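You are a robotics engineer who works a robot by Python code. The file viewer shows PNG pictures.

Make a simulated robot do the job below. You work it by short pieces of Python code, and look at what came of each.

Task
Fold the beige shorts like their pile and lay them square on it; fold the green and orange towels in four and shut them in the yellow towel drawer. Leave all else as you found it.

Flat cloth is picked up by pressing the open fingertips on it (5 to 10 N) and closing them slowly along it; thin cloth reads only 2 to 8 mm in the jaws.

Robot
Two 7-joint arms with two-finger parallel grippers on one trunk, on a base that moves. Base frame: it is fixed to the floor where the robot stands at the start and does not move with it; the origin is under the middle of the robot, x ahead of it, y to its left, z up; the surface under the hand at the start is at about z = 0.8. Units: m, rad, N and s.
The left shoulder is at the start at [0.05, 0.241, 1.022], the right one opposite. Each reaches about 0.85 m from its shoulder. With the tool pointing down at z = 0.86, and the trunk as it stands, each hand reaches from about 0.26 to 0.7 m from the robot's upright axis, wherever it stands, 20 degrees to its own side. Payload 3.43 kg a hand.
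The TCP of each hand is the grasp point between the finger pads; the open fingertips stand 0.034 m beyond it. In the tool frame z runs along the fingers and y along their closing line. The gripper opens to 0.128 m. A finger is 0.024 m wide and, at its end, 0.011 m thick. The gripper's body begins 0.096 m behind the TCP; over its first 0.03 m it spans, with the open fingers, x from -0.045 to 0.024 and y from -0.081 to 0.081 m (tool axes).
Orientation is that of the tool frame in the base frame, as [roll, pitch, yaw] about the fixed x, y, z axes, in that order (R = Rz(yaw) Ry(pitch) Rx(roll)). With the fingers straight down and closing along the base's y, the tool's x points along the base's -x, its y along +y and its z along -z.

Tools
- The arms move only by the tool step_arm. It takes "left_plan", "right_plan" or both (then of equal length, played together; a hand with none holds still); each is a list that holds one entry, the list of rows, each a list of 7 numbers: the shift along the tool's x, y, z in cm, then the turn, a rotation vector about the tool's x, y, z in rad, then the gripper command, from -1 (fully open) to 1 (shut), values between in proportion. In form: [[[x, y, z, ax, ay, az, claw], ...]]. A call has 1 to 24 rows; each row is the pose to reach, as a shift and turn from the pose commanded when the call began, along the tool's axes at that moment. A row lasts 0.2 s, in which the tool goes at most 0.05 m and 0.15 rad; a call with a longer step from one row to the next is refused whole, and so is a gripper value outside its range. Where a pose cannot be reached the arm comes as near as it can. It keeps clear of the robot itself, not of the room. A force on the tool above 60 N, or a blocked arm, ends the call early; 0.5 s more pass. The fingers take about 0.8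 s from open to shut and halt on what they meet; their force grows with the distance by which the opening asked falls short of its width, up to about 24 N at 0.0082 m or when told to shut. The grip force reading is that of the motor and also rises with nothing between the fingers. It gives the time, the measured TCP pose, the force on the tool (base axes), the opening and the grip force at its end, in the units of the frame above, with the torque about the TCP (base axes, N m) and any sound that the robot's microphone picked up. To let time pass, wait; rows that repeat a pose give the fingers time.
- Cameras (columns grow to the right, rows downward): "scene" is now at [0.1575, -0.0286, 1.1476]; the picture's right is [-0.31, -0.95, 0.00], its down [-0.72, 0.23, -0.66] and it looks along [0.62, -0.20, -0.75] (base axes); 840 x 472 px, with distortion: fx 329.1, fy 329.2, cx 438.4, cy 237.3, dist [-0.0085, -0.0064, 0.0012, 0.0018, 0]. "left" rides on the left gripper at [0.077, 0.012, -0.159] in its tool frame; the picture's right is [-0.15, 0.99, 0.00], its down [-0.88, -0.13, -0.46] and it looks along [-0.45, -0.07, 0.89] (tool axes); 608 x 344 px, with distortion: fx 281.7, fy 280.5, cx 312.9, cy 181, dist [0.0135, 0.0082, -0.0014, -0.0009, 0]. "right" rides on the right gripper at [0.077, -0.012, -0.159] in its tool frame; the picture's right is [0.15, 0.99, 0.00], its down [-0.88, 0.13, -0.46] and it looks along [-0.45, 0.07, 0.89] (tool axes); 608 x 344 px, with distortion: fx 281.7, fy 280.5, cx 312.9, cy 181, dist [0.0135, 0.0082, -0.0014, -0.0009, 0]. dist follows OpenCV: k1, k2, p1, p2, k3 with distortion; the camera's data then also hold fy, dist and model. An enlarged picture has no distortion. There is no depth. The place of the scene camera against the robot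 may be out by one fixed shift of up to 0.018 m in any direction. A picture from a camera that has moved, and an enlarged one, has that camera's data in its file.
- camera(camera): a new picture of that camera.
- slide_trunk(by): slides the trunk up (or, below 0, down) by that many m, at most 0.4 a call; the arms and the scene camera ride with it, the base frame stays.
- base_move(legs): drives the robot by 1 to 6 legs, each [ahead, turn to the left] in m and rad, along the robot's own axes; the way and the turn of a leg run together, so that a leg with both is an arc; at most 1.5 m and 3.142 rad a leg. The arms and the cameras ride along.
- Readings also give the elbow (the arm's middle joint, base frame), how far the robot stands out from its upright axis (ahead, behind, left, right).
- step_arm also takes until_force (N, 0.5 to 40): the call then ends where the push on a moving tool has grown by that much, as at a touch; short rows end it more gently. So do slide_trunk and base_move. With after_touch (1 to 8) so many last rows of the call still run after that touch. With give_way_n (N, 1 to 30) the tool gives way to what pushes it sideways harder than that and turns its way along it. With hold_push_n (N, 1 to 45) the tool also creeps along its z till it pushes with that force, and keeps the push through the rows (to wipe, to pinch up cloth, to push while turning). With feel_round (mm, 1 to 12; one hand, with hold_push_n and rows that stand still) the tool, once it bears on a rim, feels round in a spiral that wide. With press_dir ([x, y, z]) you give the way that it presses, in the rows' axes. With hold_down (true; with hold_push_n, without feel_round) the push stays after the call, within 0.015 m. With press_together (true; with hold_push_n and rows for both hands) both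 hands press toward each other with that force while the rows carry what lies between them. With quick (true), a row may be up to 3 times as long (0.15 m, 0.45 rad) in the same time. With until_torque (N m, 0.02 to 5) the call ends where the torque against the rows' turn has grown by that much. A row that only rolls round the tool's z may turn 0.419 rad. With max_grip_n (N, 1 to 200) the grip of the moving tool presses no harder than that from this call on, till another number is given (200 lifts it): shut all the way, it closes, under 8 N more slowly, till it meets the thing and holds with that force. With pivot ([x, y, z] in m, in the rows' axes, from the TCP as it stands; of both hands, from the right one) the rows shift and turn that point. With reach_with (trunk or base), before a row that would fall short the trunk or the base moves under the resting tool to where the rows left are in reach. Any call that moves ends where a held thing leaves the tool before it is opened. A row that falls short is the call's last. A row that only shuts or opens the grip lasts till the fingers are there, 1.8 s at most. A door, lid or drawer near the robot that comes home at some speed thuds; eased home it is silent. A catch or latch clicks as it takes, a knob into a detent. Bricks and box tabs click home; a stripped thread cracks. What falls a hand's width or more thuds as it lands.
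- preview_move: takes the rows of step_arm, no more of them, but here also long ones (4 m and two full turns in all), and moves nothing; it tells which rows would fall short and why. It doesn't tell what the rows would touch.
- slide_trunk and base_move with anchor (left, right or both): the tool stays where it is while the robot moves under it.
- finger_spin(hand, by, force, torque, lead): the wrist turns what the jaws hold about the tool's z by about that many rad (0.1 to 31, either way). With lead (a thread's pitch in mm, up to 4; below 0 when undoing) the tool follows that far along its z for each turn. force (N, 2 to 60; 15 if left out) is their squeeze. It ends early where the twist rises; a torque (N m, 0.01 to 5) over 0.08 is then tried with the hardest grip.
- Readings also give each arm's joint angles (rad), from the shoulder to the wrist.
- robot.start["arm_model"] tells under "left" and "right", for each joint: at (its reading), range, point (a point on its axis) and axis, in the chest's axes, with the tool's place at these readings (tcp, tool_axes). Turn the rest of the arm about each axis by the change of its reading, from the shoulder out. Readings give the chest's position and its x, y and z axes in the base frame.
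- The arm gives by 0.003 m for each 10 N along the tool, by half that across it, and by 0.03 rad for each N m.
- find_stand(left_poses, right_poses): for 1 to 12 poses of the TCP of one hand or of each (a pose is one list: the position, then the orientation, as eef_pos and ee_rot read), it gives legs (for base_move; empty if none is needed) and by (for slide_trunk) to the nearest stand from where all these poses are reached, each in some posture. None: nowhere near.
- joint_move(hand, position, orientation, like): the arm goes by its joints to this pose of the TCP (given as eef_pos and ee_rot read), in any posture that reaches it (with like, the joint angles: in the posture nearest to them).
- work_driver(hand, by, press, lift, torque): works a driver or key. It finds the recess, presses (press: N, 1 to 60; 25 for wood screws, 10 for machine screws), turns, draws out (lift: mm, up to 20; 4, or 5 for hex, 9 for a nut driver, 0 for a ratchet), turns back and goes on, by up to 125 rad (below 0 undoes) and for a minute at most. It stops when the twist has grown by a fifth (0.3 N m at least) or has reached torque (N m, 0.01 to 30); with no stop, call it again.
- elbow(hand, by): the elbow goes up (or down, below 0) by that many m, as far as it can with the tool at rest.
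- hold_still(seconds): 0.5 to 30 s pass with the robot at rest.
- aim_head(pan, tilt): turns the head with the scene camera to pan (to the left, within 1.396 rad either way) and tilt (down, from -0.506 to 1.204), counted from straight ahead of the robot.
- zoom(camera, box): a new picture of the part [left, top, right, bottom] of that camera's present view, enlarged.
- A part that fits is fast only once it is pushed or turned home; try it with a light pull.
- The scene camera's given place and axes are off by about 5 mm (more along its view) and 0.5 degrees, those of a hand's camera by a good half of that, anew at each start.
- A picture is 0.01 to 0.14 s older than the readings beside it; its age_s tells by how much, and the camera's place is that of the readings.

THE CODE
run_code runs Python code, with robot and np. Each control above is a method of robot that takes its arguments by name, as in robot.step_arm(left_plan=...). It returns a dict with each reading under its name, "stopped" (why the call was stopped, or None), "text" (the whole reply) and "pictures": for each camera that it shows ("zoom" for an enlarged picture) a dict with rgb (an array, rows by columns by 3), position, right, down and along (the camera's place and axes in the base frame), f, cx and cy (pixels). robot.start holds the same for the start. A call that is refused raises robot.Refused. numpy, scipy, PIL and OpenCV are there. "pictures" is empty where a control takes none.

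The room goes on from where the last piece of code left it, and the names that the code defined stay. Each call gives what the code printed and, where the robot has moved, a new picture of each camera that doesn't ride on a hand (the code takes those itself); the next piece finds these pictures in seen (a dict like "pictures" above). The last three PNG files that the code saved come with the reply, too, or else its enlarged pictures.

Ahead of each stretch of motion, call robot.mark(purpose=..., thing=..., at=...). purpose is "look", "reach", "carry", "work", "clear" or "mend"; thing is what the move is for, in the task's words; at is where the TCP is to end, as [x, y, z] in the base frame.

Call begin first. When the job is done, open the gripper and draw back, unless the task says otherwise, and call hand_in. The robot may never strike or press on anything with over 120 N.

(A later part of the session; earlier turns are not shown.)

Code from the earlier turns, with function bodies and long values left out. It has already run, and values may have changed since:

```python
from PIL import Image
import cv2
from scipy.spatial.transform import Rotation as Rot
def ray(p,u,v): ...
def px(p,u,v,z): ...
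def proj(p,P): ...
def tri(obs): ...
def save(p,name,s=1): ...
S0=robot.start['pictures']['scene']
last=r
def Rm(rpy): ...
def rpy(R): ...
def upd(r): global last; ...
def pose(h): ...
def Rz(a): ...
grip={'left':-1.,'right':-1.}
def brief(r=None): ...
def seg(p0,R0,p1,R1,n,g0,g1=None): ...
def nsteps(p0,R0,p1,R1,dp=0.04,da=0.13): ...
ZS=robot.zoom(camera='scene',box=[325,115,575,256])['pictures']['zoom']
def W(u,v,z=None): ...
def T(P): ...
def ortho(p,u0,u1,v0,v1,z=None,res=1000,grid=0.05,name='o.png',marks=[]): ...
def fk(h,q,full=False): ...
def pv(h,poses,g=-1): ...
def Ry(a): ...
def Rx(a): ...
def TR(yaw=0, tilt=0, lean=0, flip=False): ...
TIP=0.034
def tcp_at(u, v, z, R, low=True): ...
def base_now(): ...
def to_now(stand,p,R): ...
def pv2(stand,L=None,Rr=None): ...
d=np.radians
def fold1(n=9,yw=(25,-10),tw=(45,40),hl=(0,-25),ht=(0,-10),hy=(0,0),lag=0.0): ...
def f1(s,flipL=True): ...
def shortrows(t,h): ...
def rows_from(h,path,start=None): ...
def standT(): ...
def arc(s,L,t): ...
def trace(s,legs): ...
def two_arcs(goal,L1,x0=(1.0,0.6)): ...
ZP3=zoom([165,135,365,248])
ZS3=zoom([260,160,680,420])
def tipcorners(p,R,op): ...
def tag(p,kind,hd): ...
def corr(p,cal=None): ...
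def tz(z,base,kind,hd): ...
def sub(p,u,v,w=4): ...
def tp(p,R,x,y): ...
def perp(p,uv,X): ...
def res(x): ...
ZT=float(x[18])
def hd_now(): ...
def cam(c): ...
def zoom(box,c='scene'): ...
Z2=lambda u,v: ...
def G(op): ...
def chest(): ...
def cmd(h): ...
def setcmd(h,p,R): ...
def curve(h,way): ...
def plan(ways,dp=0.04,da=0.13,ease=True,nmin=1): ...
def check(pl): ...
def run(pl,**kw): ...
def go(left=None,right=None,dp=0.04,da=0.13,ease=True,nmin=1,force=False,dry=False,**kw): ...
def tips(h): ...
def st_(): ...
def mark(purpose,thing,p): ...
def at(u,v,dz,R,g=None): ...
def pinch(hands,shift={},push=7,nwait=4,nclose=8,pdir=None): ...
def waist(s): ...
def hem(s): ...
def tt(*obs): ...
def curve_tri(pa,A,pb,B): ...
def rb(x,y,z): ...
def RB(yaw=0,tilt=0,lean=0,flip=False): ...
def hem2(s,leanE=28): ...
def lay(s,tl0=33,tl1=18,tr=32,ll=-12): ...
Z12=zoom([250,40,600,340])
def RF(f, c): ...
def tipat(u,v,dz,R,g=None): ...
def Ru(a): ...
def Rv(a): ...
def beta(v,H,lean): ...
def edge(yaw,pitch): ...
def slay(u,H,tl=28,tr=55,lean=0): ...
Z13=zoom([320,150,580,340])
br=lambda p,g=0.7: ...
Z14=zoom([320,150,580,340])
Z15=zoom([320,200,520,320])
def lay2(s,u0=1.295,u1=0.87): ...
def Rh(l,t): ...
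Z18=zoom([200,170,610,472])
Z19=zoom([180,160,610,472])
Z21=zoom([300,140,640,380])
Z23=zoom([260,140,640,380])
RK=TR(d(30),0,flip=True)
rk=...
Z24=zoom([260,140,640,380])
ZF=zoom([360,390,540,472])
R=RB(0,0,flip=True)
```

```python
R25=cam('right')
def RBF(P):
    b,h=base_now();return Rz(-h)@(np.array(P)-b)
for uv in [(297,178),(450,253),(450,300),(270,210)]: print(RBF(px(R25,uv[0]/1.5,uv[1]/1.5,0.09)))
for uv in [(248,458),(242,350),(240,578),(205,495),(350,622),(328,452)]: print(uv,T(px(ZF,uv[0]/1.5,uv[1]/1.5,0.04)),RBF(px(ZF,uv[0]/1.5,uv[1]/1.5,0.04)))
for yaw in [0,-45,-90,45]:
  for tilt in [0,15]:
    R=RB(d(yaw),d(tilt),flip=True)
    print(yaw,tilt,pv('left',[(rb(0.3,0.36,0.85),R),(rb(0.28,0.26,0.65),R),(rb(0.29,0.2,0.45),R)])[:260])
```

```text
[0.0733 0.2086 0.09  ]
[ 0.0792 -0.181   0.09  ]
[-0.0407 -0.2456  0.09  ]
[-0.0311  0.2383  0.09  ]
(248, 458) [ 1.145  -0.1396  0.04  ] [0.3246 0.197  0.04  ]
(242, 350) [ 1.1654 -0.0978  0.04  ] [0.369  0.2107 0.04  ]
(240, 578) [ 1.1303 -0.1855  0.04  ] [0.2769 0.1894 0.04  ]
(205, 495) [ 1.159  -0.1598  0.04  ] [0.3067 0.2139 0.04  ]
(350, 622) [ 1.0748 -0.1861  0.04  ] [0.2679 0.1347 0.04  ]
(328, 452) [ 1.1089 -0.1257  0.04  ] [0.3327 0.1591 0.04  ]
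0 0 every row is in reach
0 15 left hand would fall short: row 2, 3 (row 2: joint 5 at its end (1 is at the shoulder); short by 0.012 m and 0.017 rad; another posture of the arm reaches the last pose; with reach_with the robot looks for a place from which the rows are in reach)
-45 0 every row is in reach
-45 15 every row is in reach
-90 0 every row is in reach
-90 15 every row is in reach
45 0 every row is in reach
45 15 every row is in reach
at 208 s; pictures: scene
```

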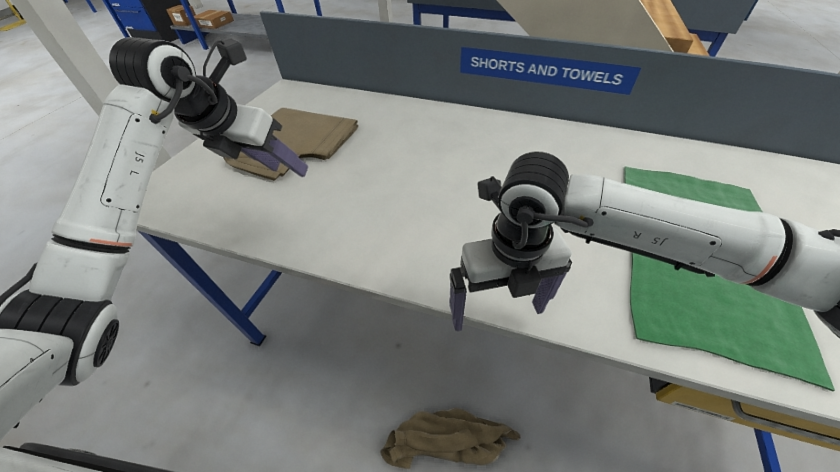

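```python
RFL=RB(d(-61))
Lw=[(rb(0.30,0.42,0.97),RB(d(45),d(0),flip=True),G(0.06)),(rb(0.2,0.42,0.80),RB(d(90),0,flip=True),G(0.06)),(rb(0.13,0.39,0.64),RFL,G(0.06))]
Rw=[(rb(0.36,-0.2,0.95),RB(d(10),0,flip=True),G(0.06)),(rb(0.28,-0.33,0.95),RB(0,0,flip=True),G(0.06)),(rb(0.22,-0.42,0.95),RB(d(-10),0,flip=True),G(0.06))]
mark('mend','beige shorts',W(1.135,-0.12,0.08))
go(Lw,Rw);st_();print(last['left_elbow'],T(last['left_elbow']))
```

```text
t 213.8 stand [ 0.9008 -0.4302  0.1534] chest z 1.2236
  left tip [ 1.3067 -0.3658  0.6103] F [-0.1, -1.8, -0.2] open 0.059 ff 0.1 q [-0.806, 0.396, 0.222, 1.922, -2.677, 1.183, 2.019]
  right tip [ 0.5217 -0.1487  0.916 ] F [-0.1, 1.2, -0.7] open 0.0605 ff 0.1 q [1.082, 1.998, -1.372, 2.445, -1.637, 1.255, 0.656]
[0.27, 0.949, 1.013] [ 1.2391 -0.6248  1.013 ]
at 214 s; pictures: scene
```

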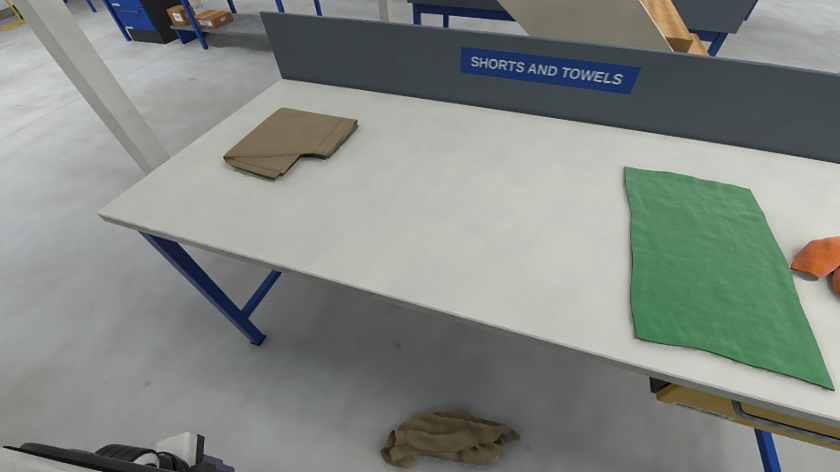

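```python
r=upd(robot.base_move(legs=[[0.0,float(d(-35))]]));print(r['stopped']);st_()
r=upd(robot.slide_trunk(by=-0.39));print(r['text'])
L26=cam('left');save(L26,'l.png',1.5);st_()
```

```text
None
t 222.2 stand [ 0.9009 -0.4268 -0.4616] chest z 1.2236
  left tip [ 1.1967 -0.1434  0.6103] F [-1.3, -1.1, -0.3] open 0.059 ff 0.1 q [-0.806, 0.396, 0.222, 1.922, -2.677, 1.183, 2.019]
  right tip [ 0.4298 -0.4175  0.916 ] F [0.1, 1.1, -0.3] open 0.0605 ff 0.0 q [1.082, 1.998, -1.372, 2.445, -1.637, 1.255, 0.656]
t: 227.5
left_eef_pos: [0.6996, 0.7272, 0.2546]
left_ee_rot: [-3.136, -0.01, 1.234]
left_ft_force: [-1.7, -0.4, 0.4]
left_ft_torque: [0.04, -0.33, 0.11]
left_opening: 0.059
left_finger_force: 0.2
left_joint angles: [-0.806, 0.396, 0.222, 1.925, -2.677, 1.185, 2.021]
left_elbow: [0.503, 0.909, 0.622]
right_eef_pos: [0.1547, 0.1215, 0.5605]
right_ee_rot: [-3.14, -0.005, -1.025]
right_ft_force: [-0.6, -0.1, 0.9]
right_ft_torque: [0.14, -0.06, 0.03]
right_opening: 0.0605
right_finger_force: 0.0
right_joint angles: [1.084, 2.0, -1.368, 2.447, -1.635, 1.258, 0.656]
right_elbow: [-0.105, 0.244, 0.889]
trunk travel left (down, up): [-0.005, 0.396]
robot x, y, heading: [0.3248, 0.5609, -0.851]
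stands out: [0.32, 0.28, 0.49, 0.59]
chest position: [0.3233, 0.5611, 0.8332]
chest axes: [[0.6626, -0.749, 0.0], [0.749, 0.6626, 0.0], [0.0, 0.0, 1.0]]
head pan, tilt: [0.152, 0.85]
t 227.5 stand [ 0.9009 -0.4268 -0.4616] chest z 0.8332
  left tip [ 1.1965 -0.1434  0.2206] F [-1.7, -0.4, 0.4] open 0.059 ff 0.2 q [-0.806, 0.396, 0.222, 1.925, -2.677, 1.185, 2.021]
  right tip [ 0.43   -0.4176  0.5265] F [-0.6, -0.1, 0.9] open 0.0605 ff 0.0 q [1.084, 2.0, -1.368, 2.447, -1.635, 1.258, 0.656]
at 228 s; pictures: scene, l.png
```

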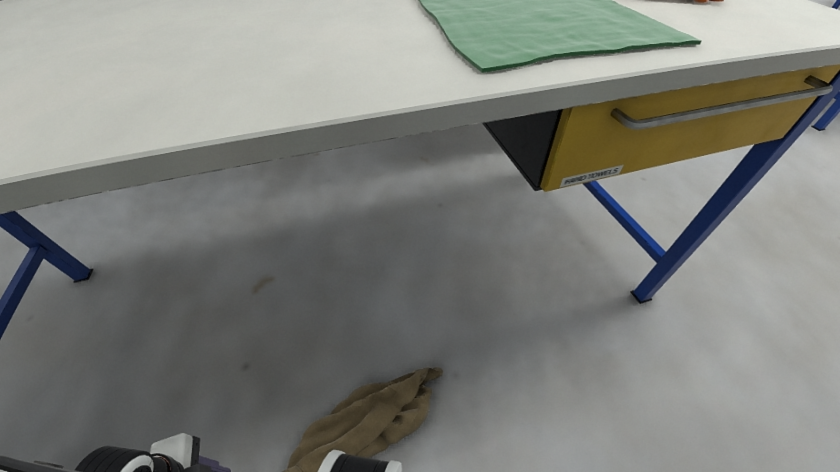

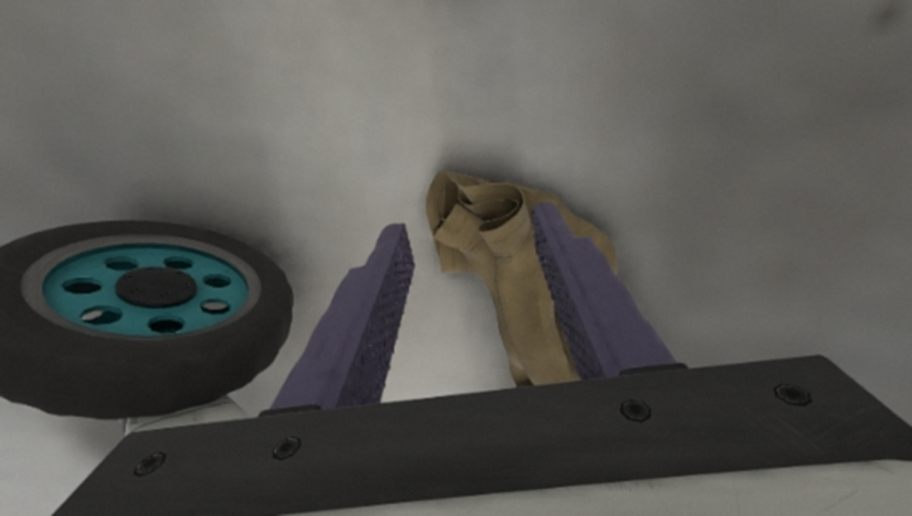

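```python
ZL26=zoom([260,95,400,200],'left');save(br(ZL26,0.75),'a.png',2)
print(ZL26['rgb'].shape)
Sd=cam('scene');ZD=zoom([460,60,840,310]);save(ZD,'b.png',1.5)
im=br(ZL26,0.75).copy()
for uv in [(248,458),(242,350),(240,578),(205,495),(350,622)]:
    q=proj(ZL26,[px(ZF,uv[0]/1.5,uv[1]/1.5,z) for z in (0,0.02,0.04,0.06,0.08)])
    for j,a in enumerate(q): cv2.circle(im,(int(a[0]),int(a[1])),2,(255,0,60*j),-1)
save(im,'c.png',2)
```

```text
(346, 608, 3)
at 228 s; pictures: a.png, b.png, c.png
```

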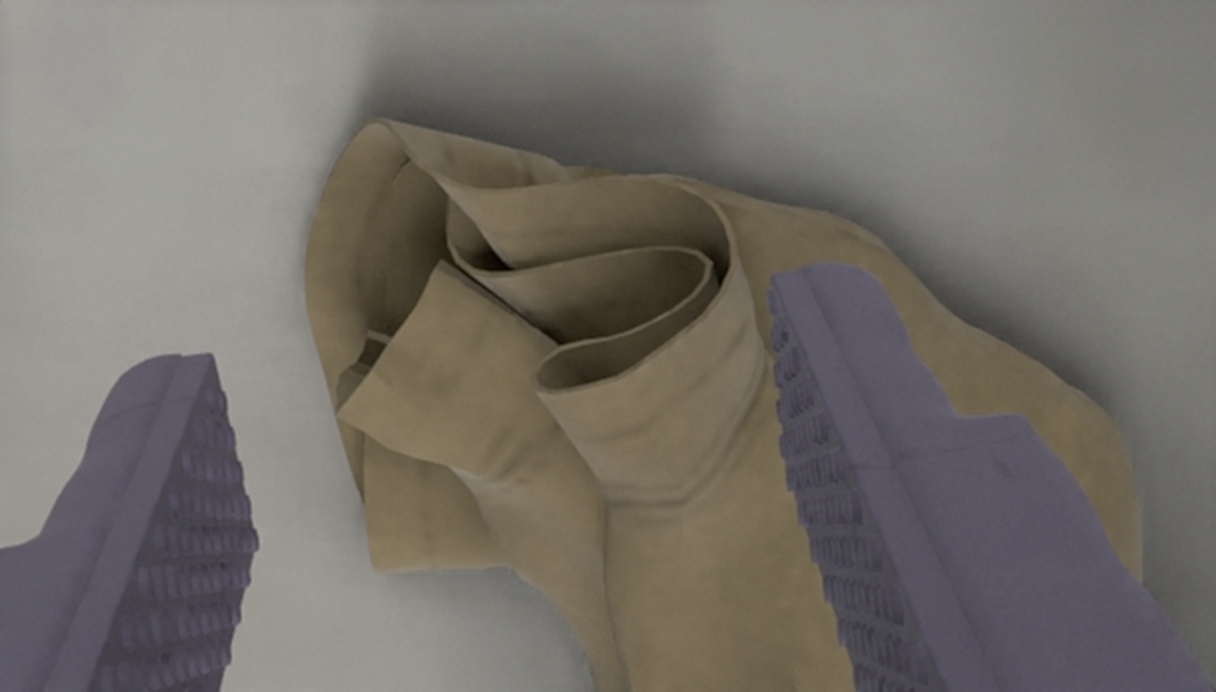

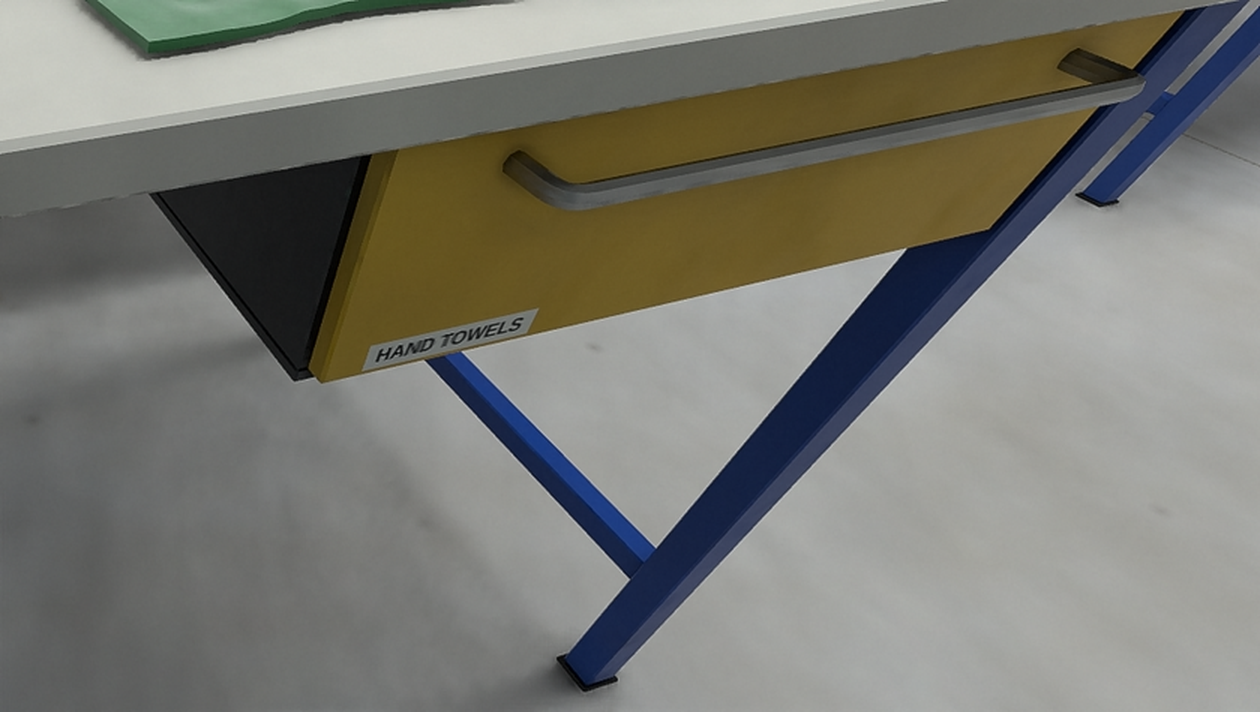

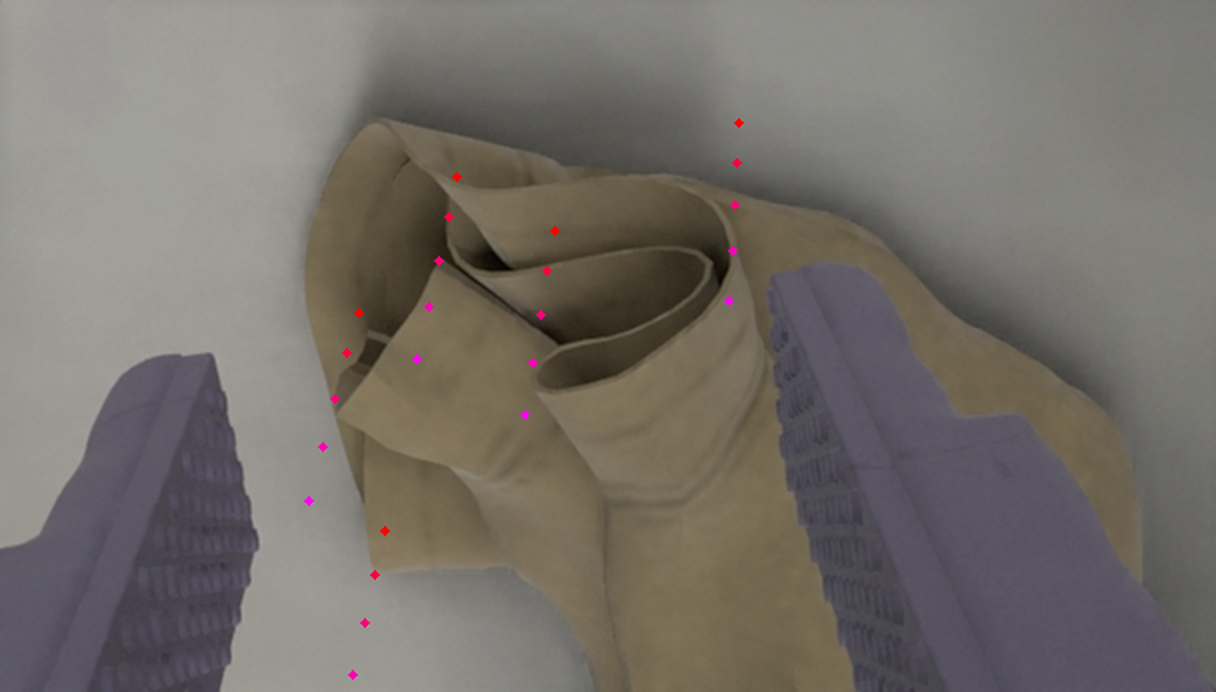

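```python
print(TIP,grip)
st_()
```

```text
0.034 {'left': 0.0625, 'right': 0.0625}
t 227.5 stand [ 0.9009 -0.4268 -0.4616] chest z 0.8332
  left tip [ 1.1965 -0.1434  0.2206] F [-1.7, -0.4, 0.4] open 0.059 ff 0.2 q [-0.806, 0.396, 0.222, 1.925, -2.677, 1.185, 2.021]
  right tip [ 0.43   -0.4176  0.5265] F [-0.6, -0.1, 0.9] open 0.0605 ff 0.0 q [1.084, 2.0, -1.368, 2.447, -1.635, 1.258, 0.656]
at 228 s; pictures: none, as the robot has not moved
```

```python
L30=cam('left');S30=cam('scene')
save(br(L30),'a.png',2);save(br(ZF),'b.png',1.5);save(br(ZL26),'c.png',2)
print(L30['position'],T(L30['position']),T(ZF['position']),T(ZL26['position']))
print(ZF['rgb'].shape,ZL26['rgb'].shape)
```

```text
[0.7368 0.7951 0.4149] [ 1.274  -0.1346  0.4149] [ 0.9414 -0.2788  1.3419] [ 1.274  -0.1346  0.4149]
(475, 840, 3) (346, 608, 3)
at 228 s; pictures: a.png, b.png, c.png
```

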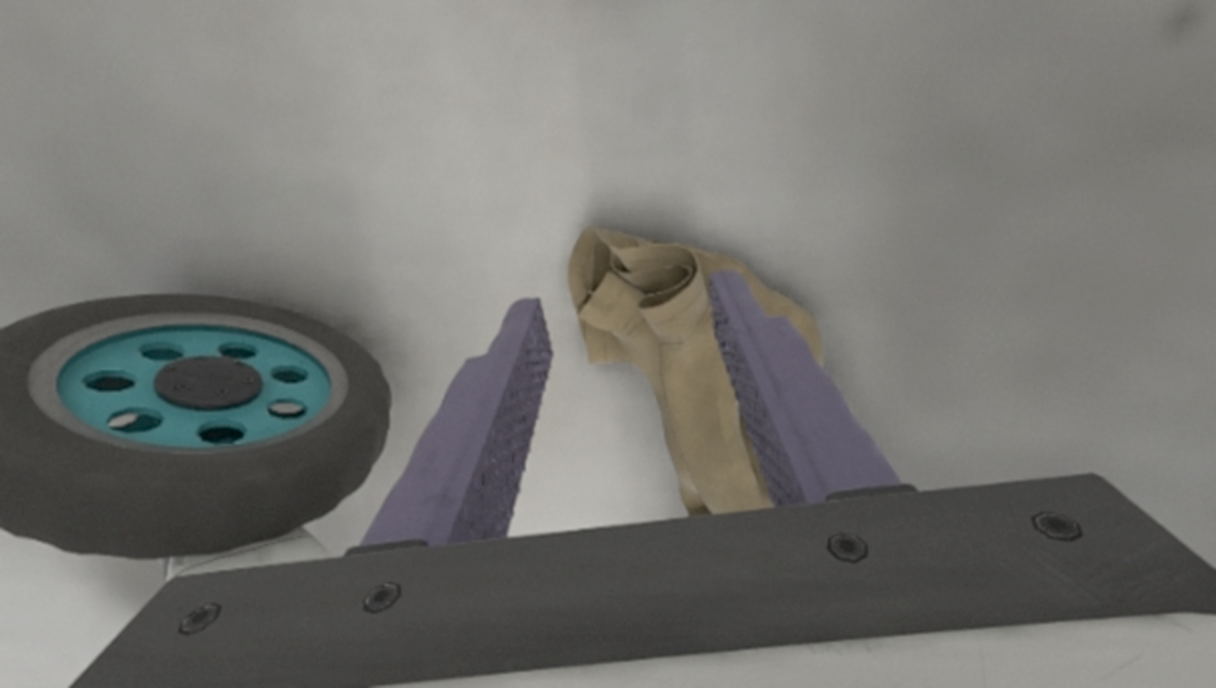

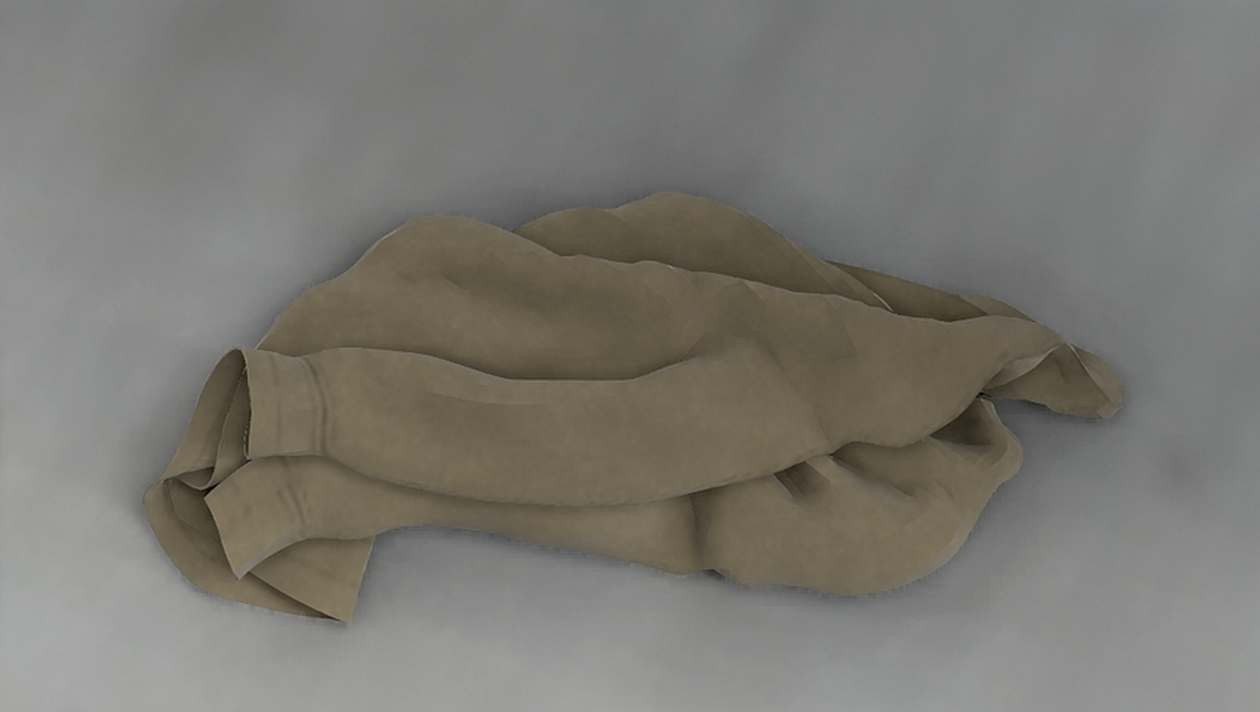

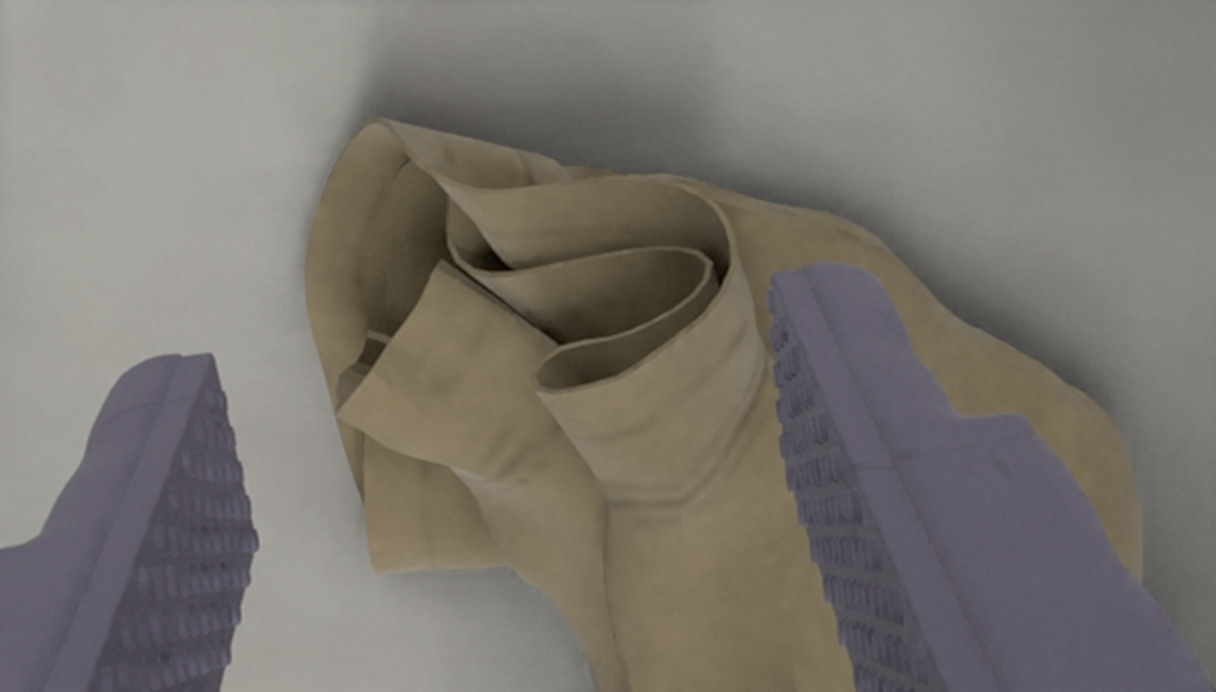

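```python
def t2(a,b):
    X,e=tri([(ZF,a[0]/1.5,a[1]/1.5),(ZL26,b[0]/2,b[1]/2)]);print(T(X),np.round(e,4));return T(X)
c1=t2((248,458),(540,390));c2=t2((242,350),(733,240));c3=t2((205,495),(440,262));c4=t2((240,578),(338,412));c5=t2((350,622),(375,572))
c6=t2((325,455),(600,500))
print('floor z check', T(px(ZL26,375/2,572/2,0.0)),T(px(ZF,350/1.5,622/1.5,0.0)))
ZL31=zoom([270,100,400,174],'left');save(br(ZL31),'a.png',2)
```

```text
[ 1.1402 -0.1417  0.0698] [0.0011 0.0011]
[ 1.1627 -0.0999  0.0555] [0.0001 0.0001]
[ 1.1589 -0.1597  0.0404] [0.0001 0.0001]
[ 1.1294 -0.1853  0.0449] [0.0007 0.0007]
[ 1.077  -0.1847  0.0186] [0.0001 0.0001]
[ 1.1079 -0.1296  0.0552] [0.0005 0.0005]
floor z check [ 1.0678 -0.1872  0.    ] [ 1.0789 -0.1832  0.    ]
at 228 s; pictures: a.png
```

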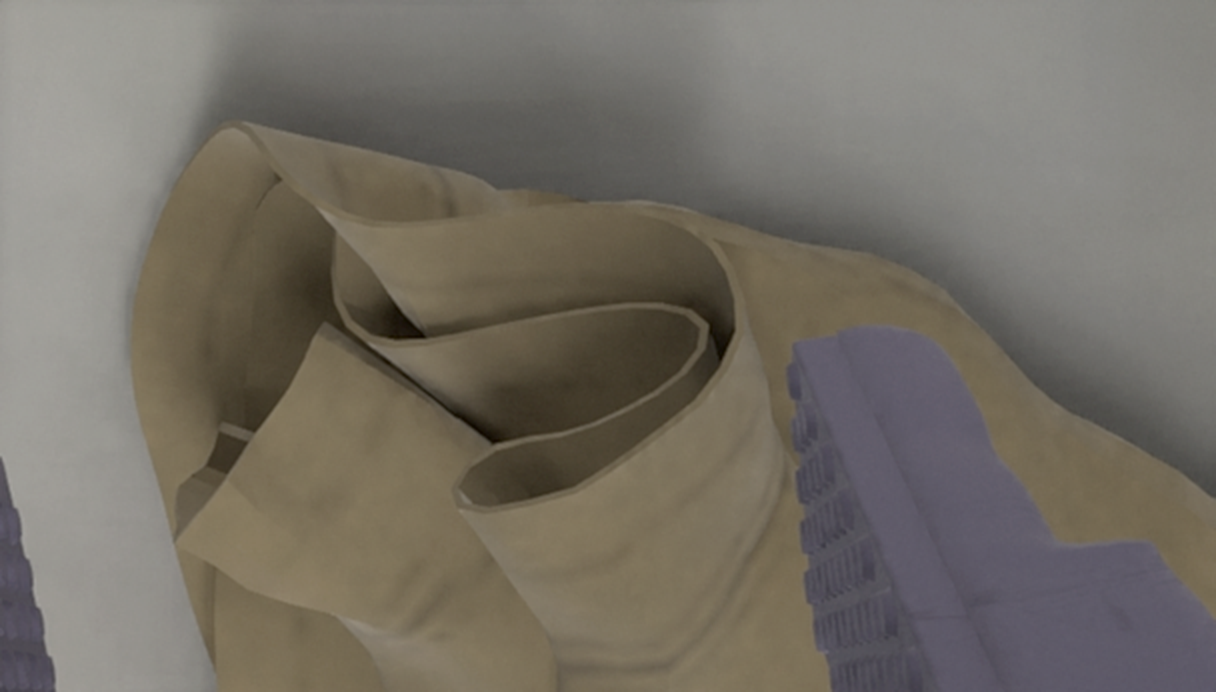

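```python
names=[k for k,v in list(globals().items()) if isinstance(v,dict) and 'rgb' in v]
def sheet(ps,name,w=840,cols=2,g=0.75):
    ims=[]
    for p in ps:
        im=Image.fromarray(br(p,g));ims.append(im.resize((w,int(im.height*w/im.width)),Image.LANCZOS))
    h=max(i.height for i in ims);rows=(len(ims)+cols-1)//cols
    S=Image.new('RGB',(w*cols,h*rows))
    for i,im in enumerate(ims): S.paste(im,((i%cols)*w,(i//cols)*h))
    S.save(name)
sheet([S0,ZS,ZS3,ZP3],'a.png');sheet([Z12,Z13,Z14,Z15],'b.png');sheet([Z18,Z19,Z21,Z23],'c.png')
```

```text
at 228 s; pictures: a.png, b.png, c.png
```

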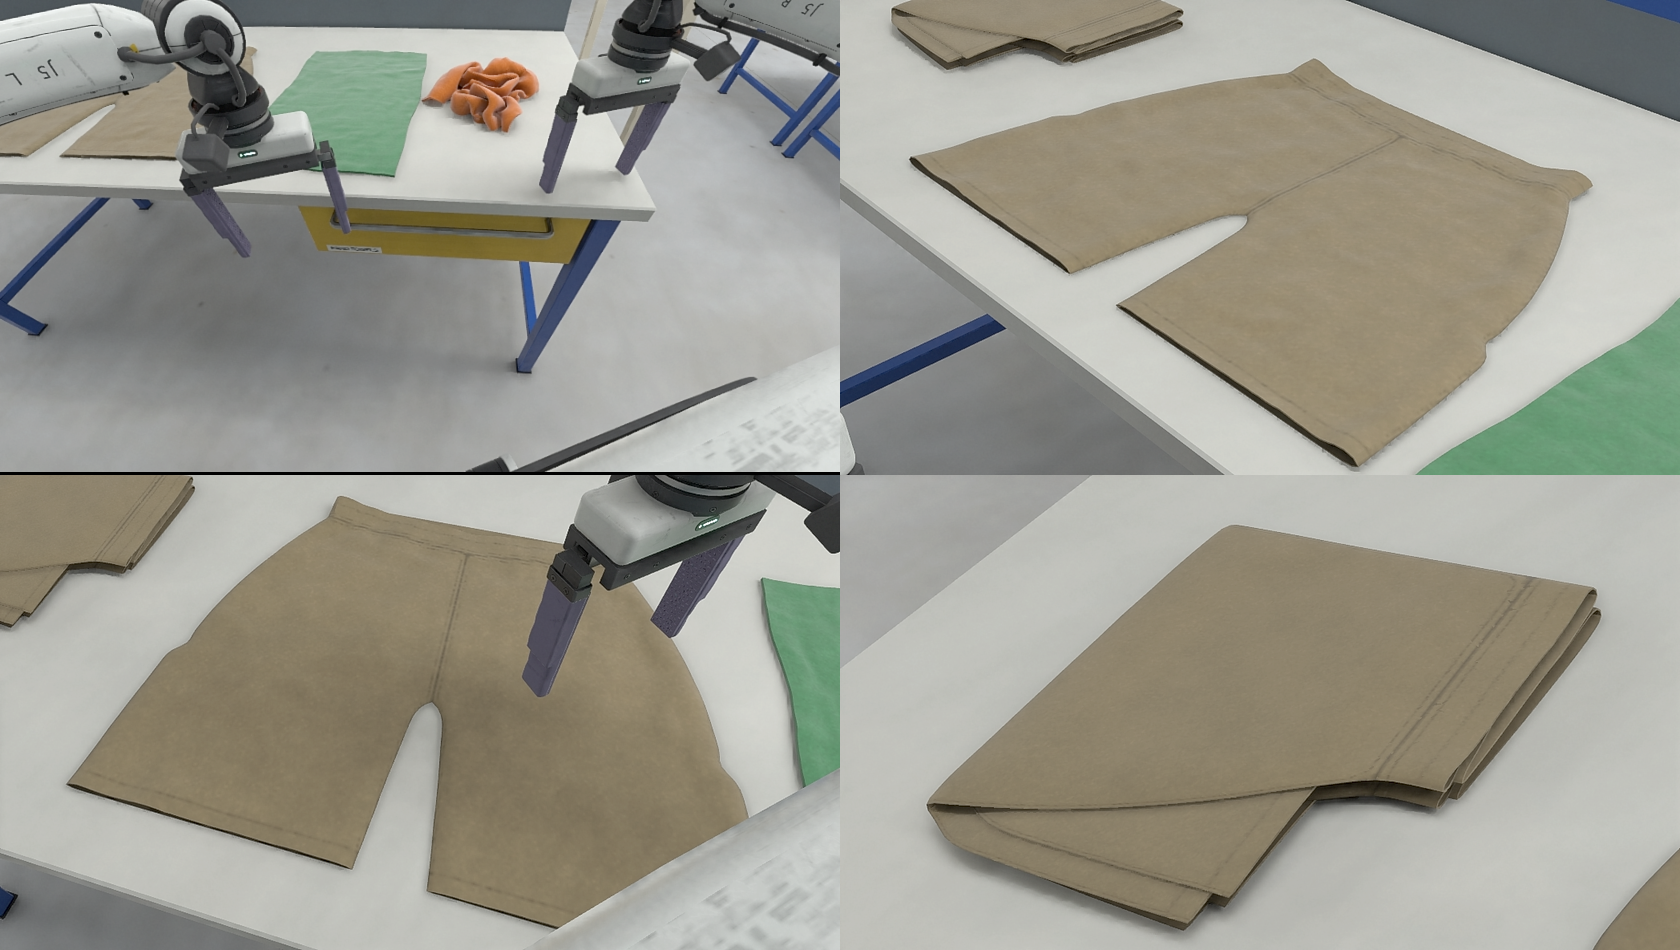

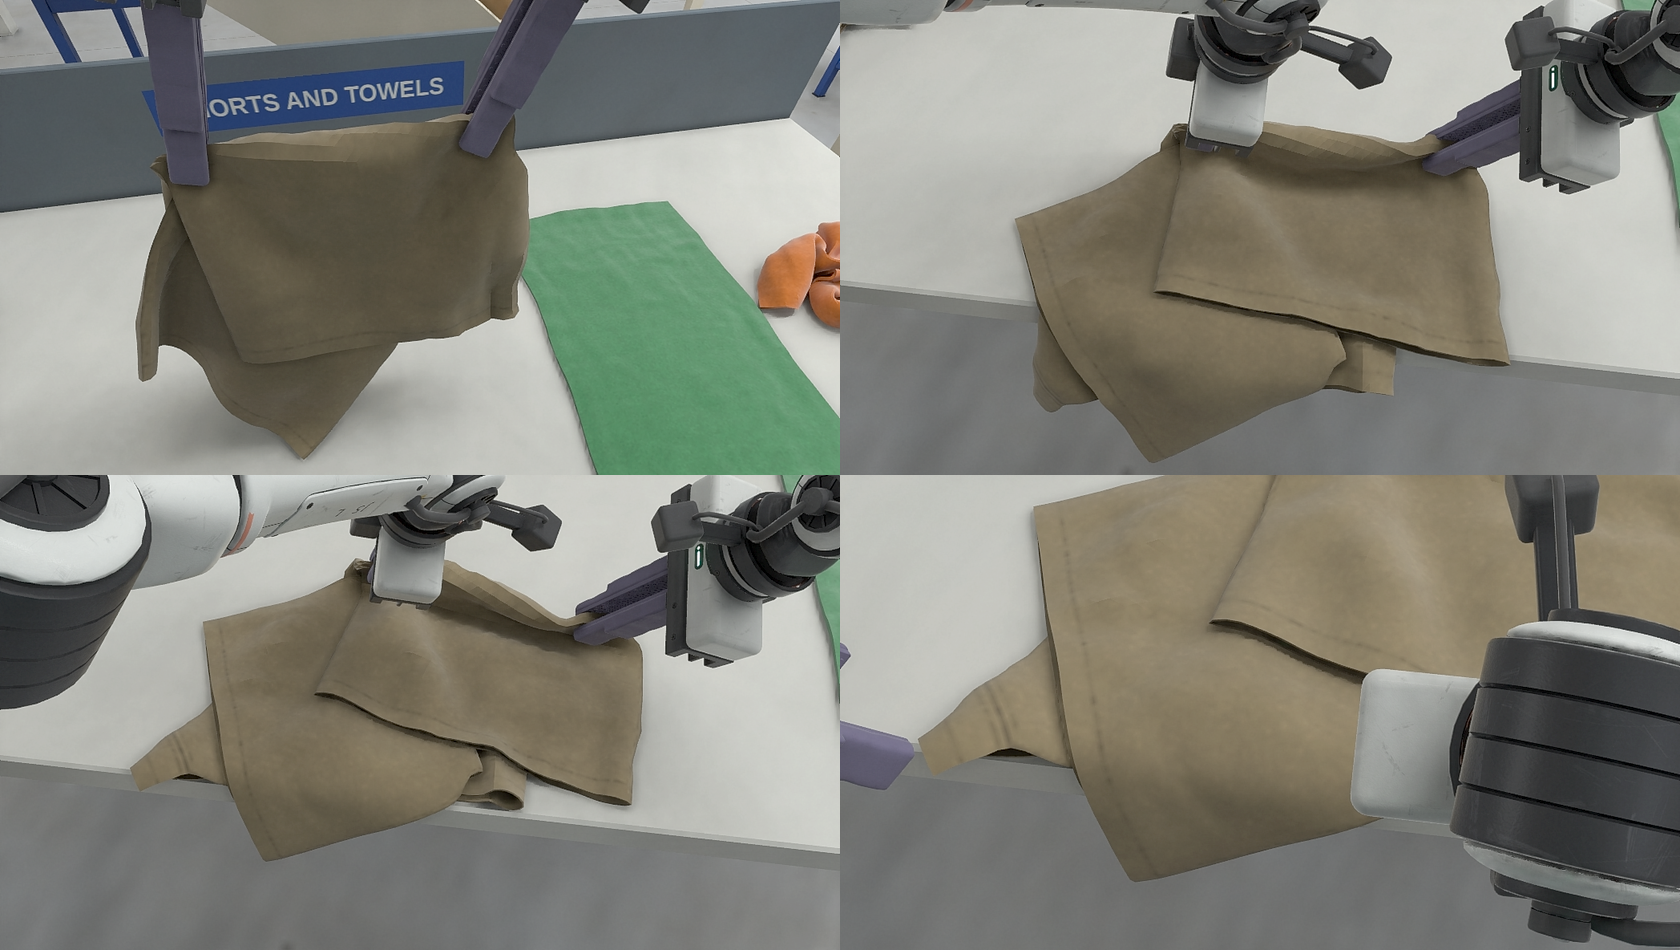

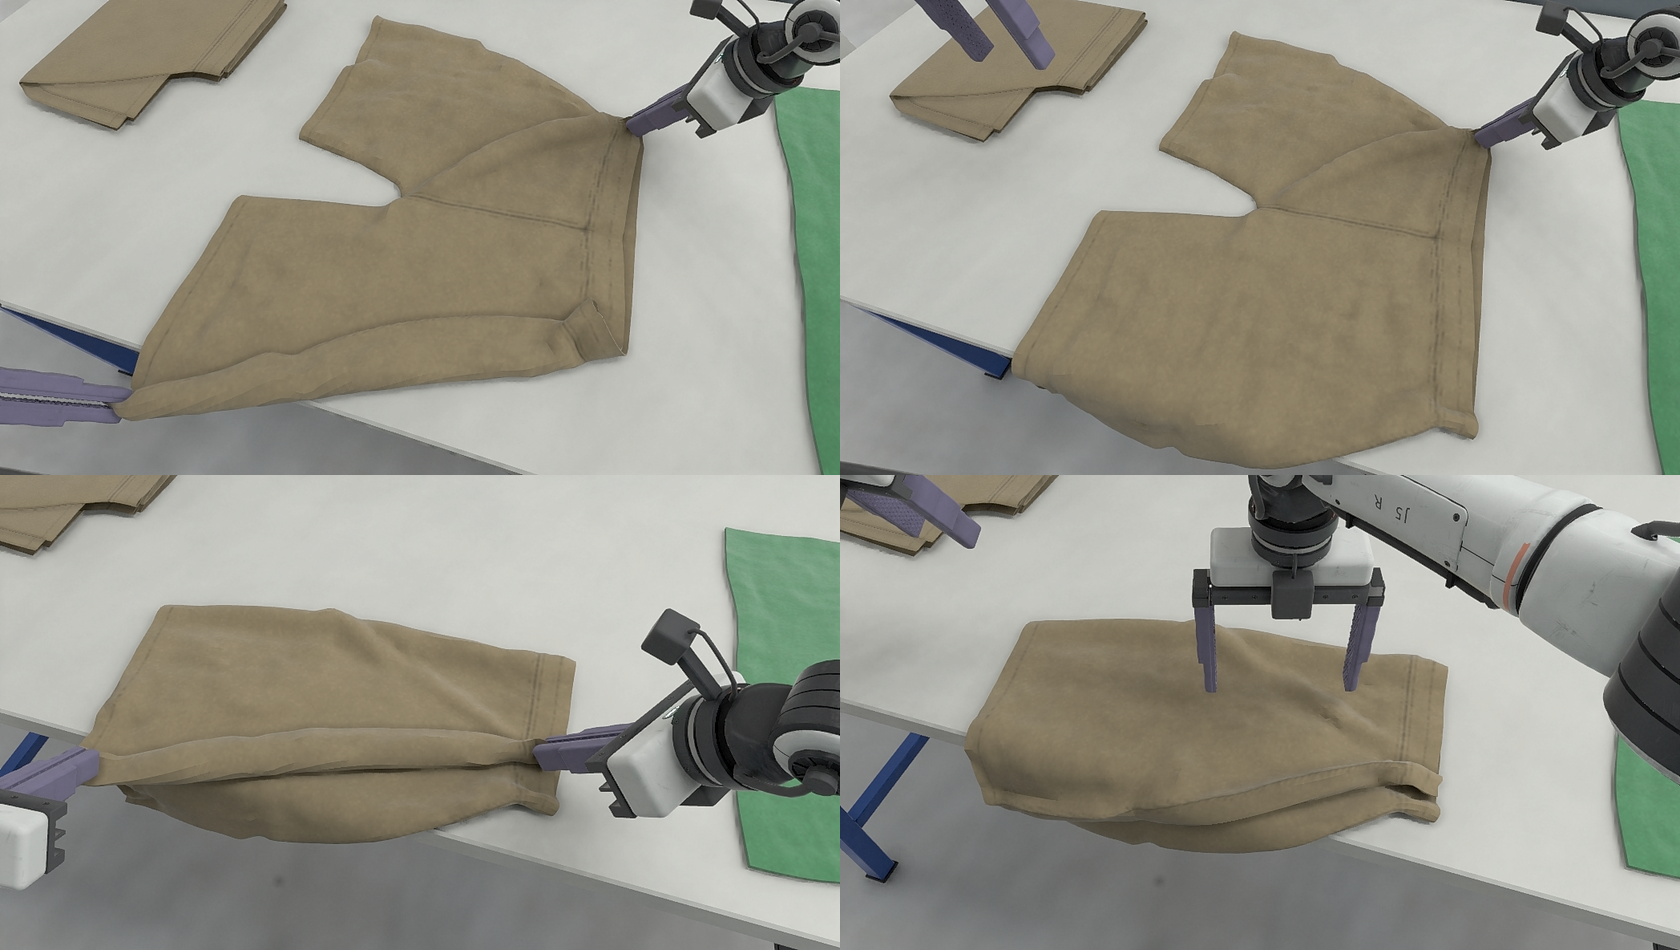

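```python
Rg=TR(d(-63))
w1=tipat(1.135,-0.130,0.11-ZT,Rg,G(0.046));w2=tipat(1.129,-0.128,0.040-ZT,Rg,G(0.046))
go(left=[w1,w2],dry=True)
p,R=cmd('left');print(Rot.from_matrix(R.T@Rg).as_rotvec())
```

```text
6 rows: every row is in reach
[-0.0034 -0.011  -0.4186]
at 228 s; pictures: scene
```

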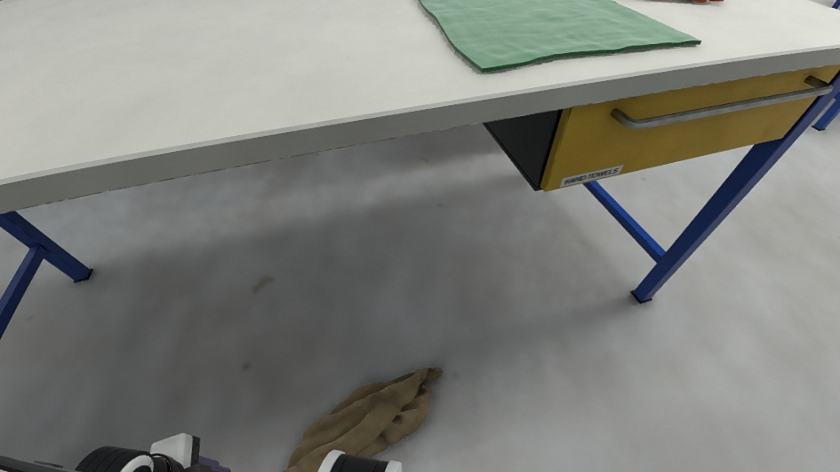

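```python
mark('mend','beige shorts',w2[0])
r=go(left=[w1,w2],dp=0.03)
st_()
L32=cam('left');ZL32=zoom([230,90,430,203],'left');save(br(L32),'a.png',2);save(br(ZL32),'b.png',2)
```

```text
t 230.6 stand [ 0.9009 -0.4268 -0.4616] chest z 0.8342
  left tip [ 1.1288 -0.1289  0.0389] F [-0.7, -1.6, -0.5] open 0.0459 ff 0.0 q [-0.307, 0.209, -0.01, 1.058, -2.855, 0.764, 2.365]
  right tip [ 0.4301 -0.4174  0.5258] F [-0.9, -0.2, 0.8] open 0.0605 ff 0.0 q [1.08, 1.997, -1.374, 2.445, -1.641, 1.253, 0.658]
at 231 s; pictures: scene, a.png, b.png
```

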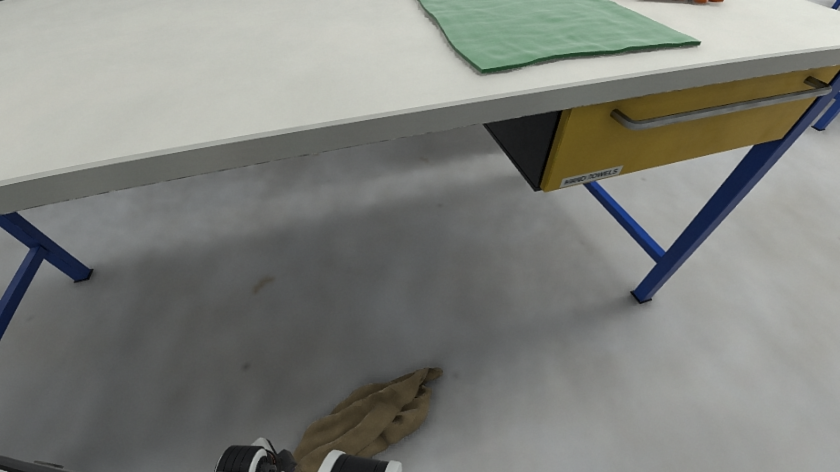

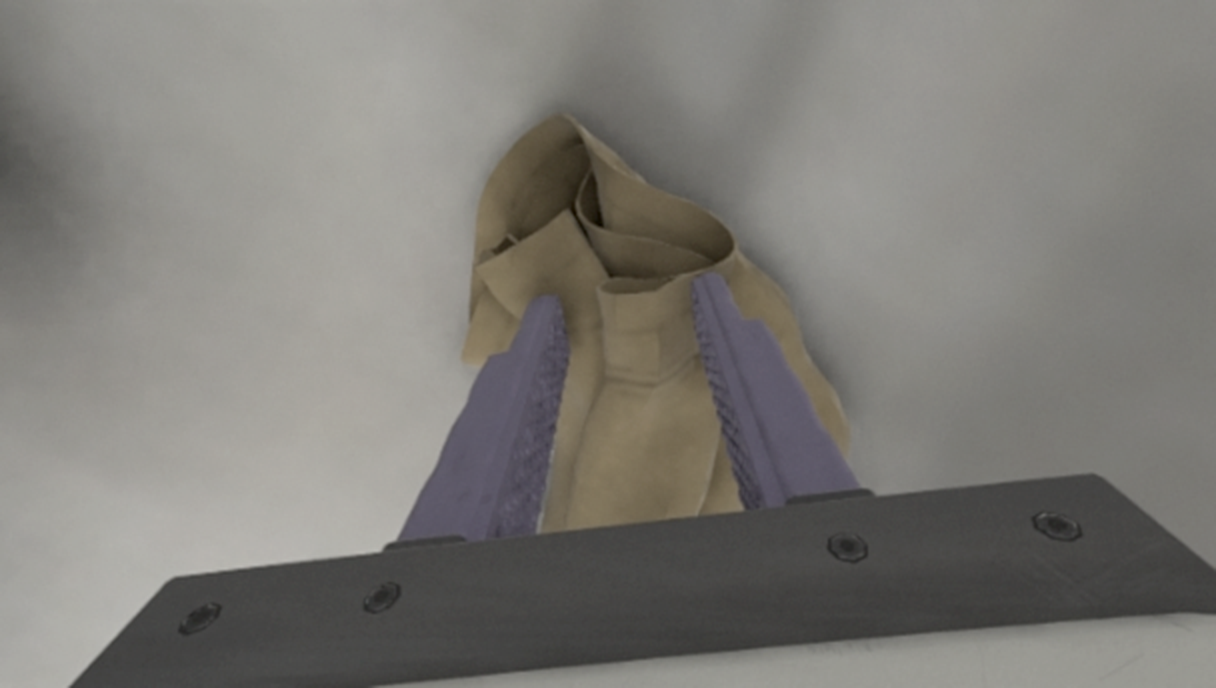

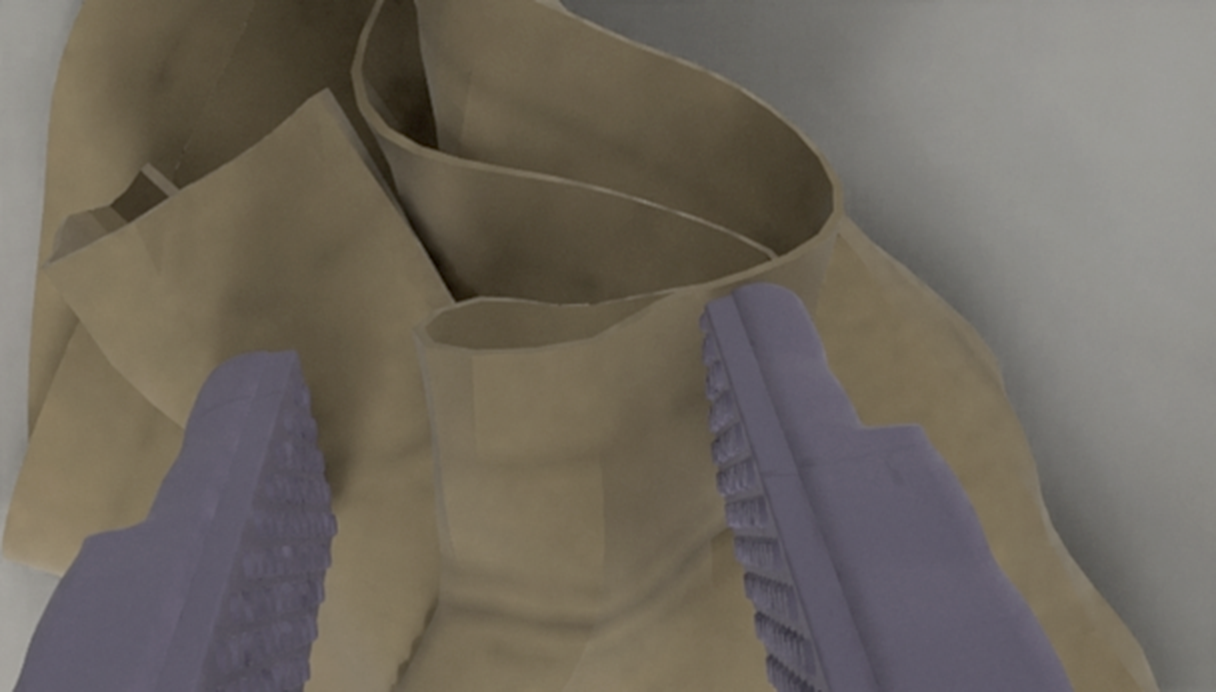

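```python
w3=tipat(1.129+0.004,-0.128+0.007,0.033-ZT,Rg,1.0)
mark('mend','beige shorts',w3[0])
r=go(left=[w3,w3],nmin=7,ease=False)
st_()
ZL33=zoom([230,90,430,203],'left');save(br(ZL33),'b.png',2)
```

```text
t 232.4 stand [ 0.9009 -0.4268 -0.4616] chest z 0.8342
  left tip [ 1.133  -0.1222  0.0323] F [-1.8, -1.1, 0.5] open 0.0079 ff 21.3 q [-0.271, 0.216, -0.012, 0.993, -2.833, 0.738, 2.339]
  right tip [ 0.4301 -0.4174  0.5258] F [-0.7, -0.1, 0.9] open 0.0605 ff 0.0 q [1.08, 1.997, -1.374, 2.445, -1.641, 1.253, 0.658]
at 232 s; pictures: scene, b.png
```

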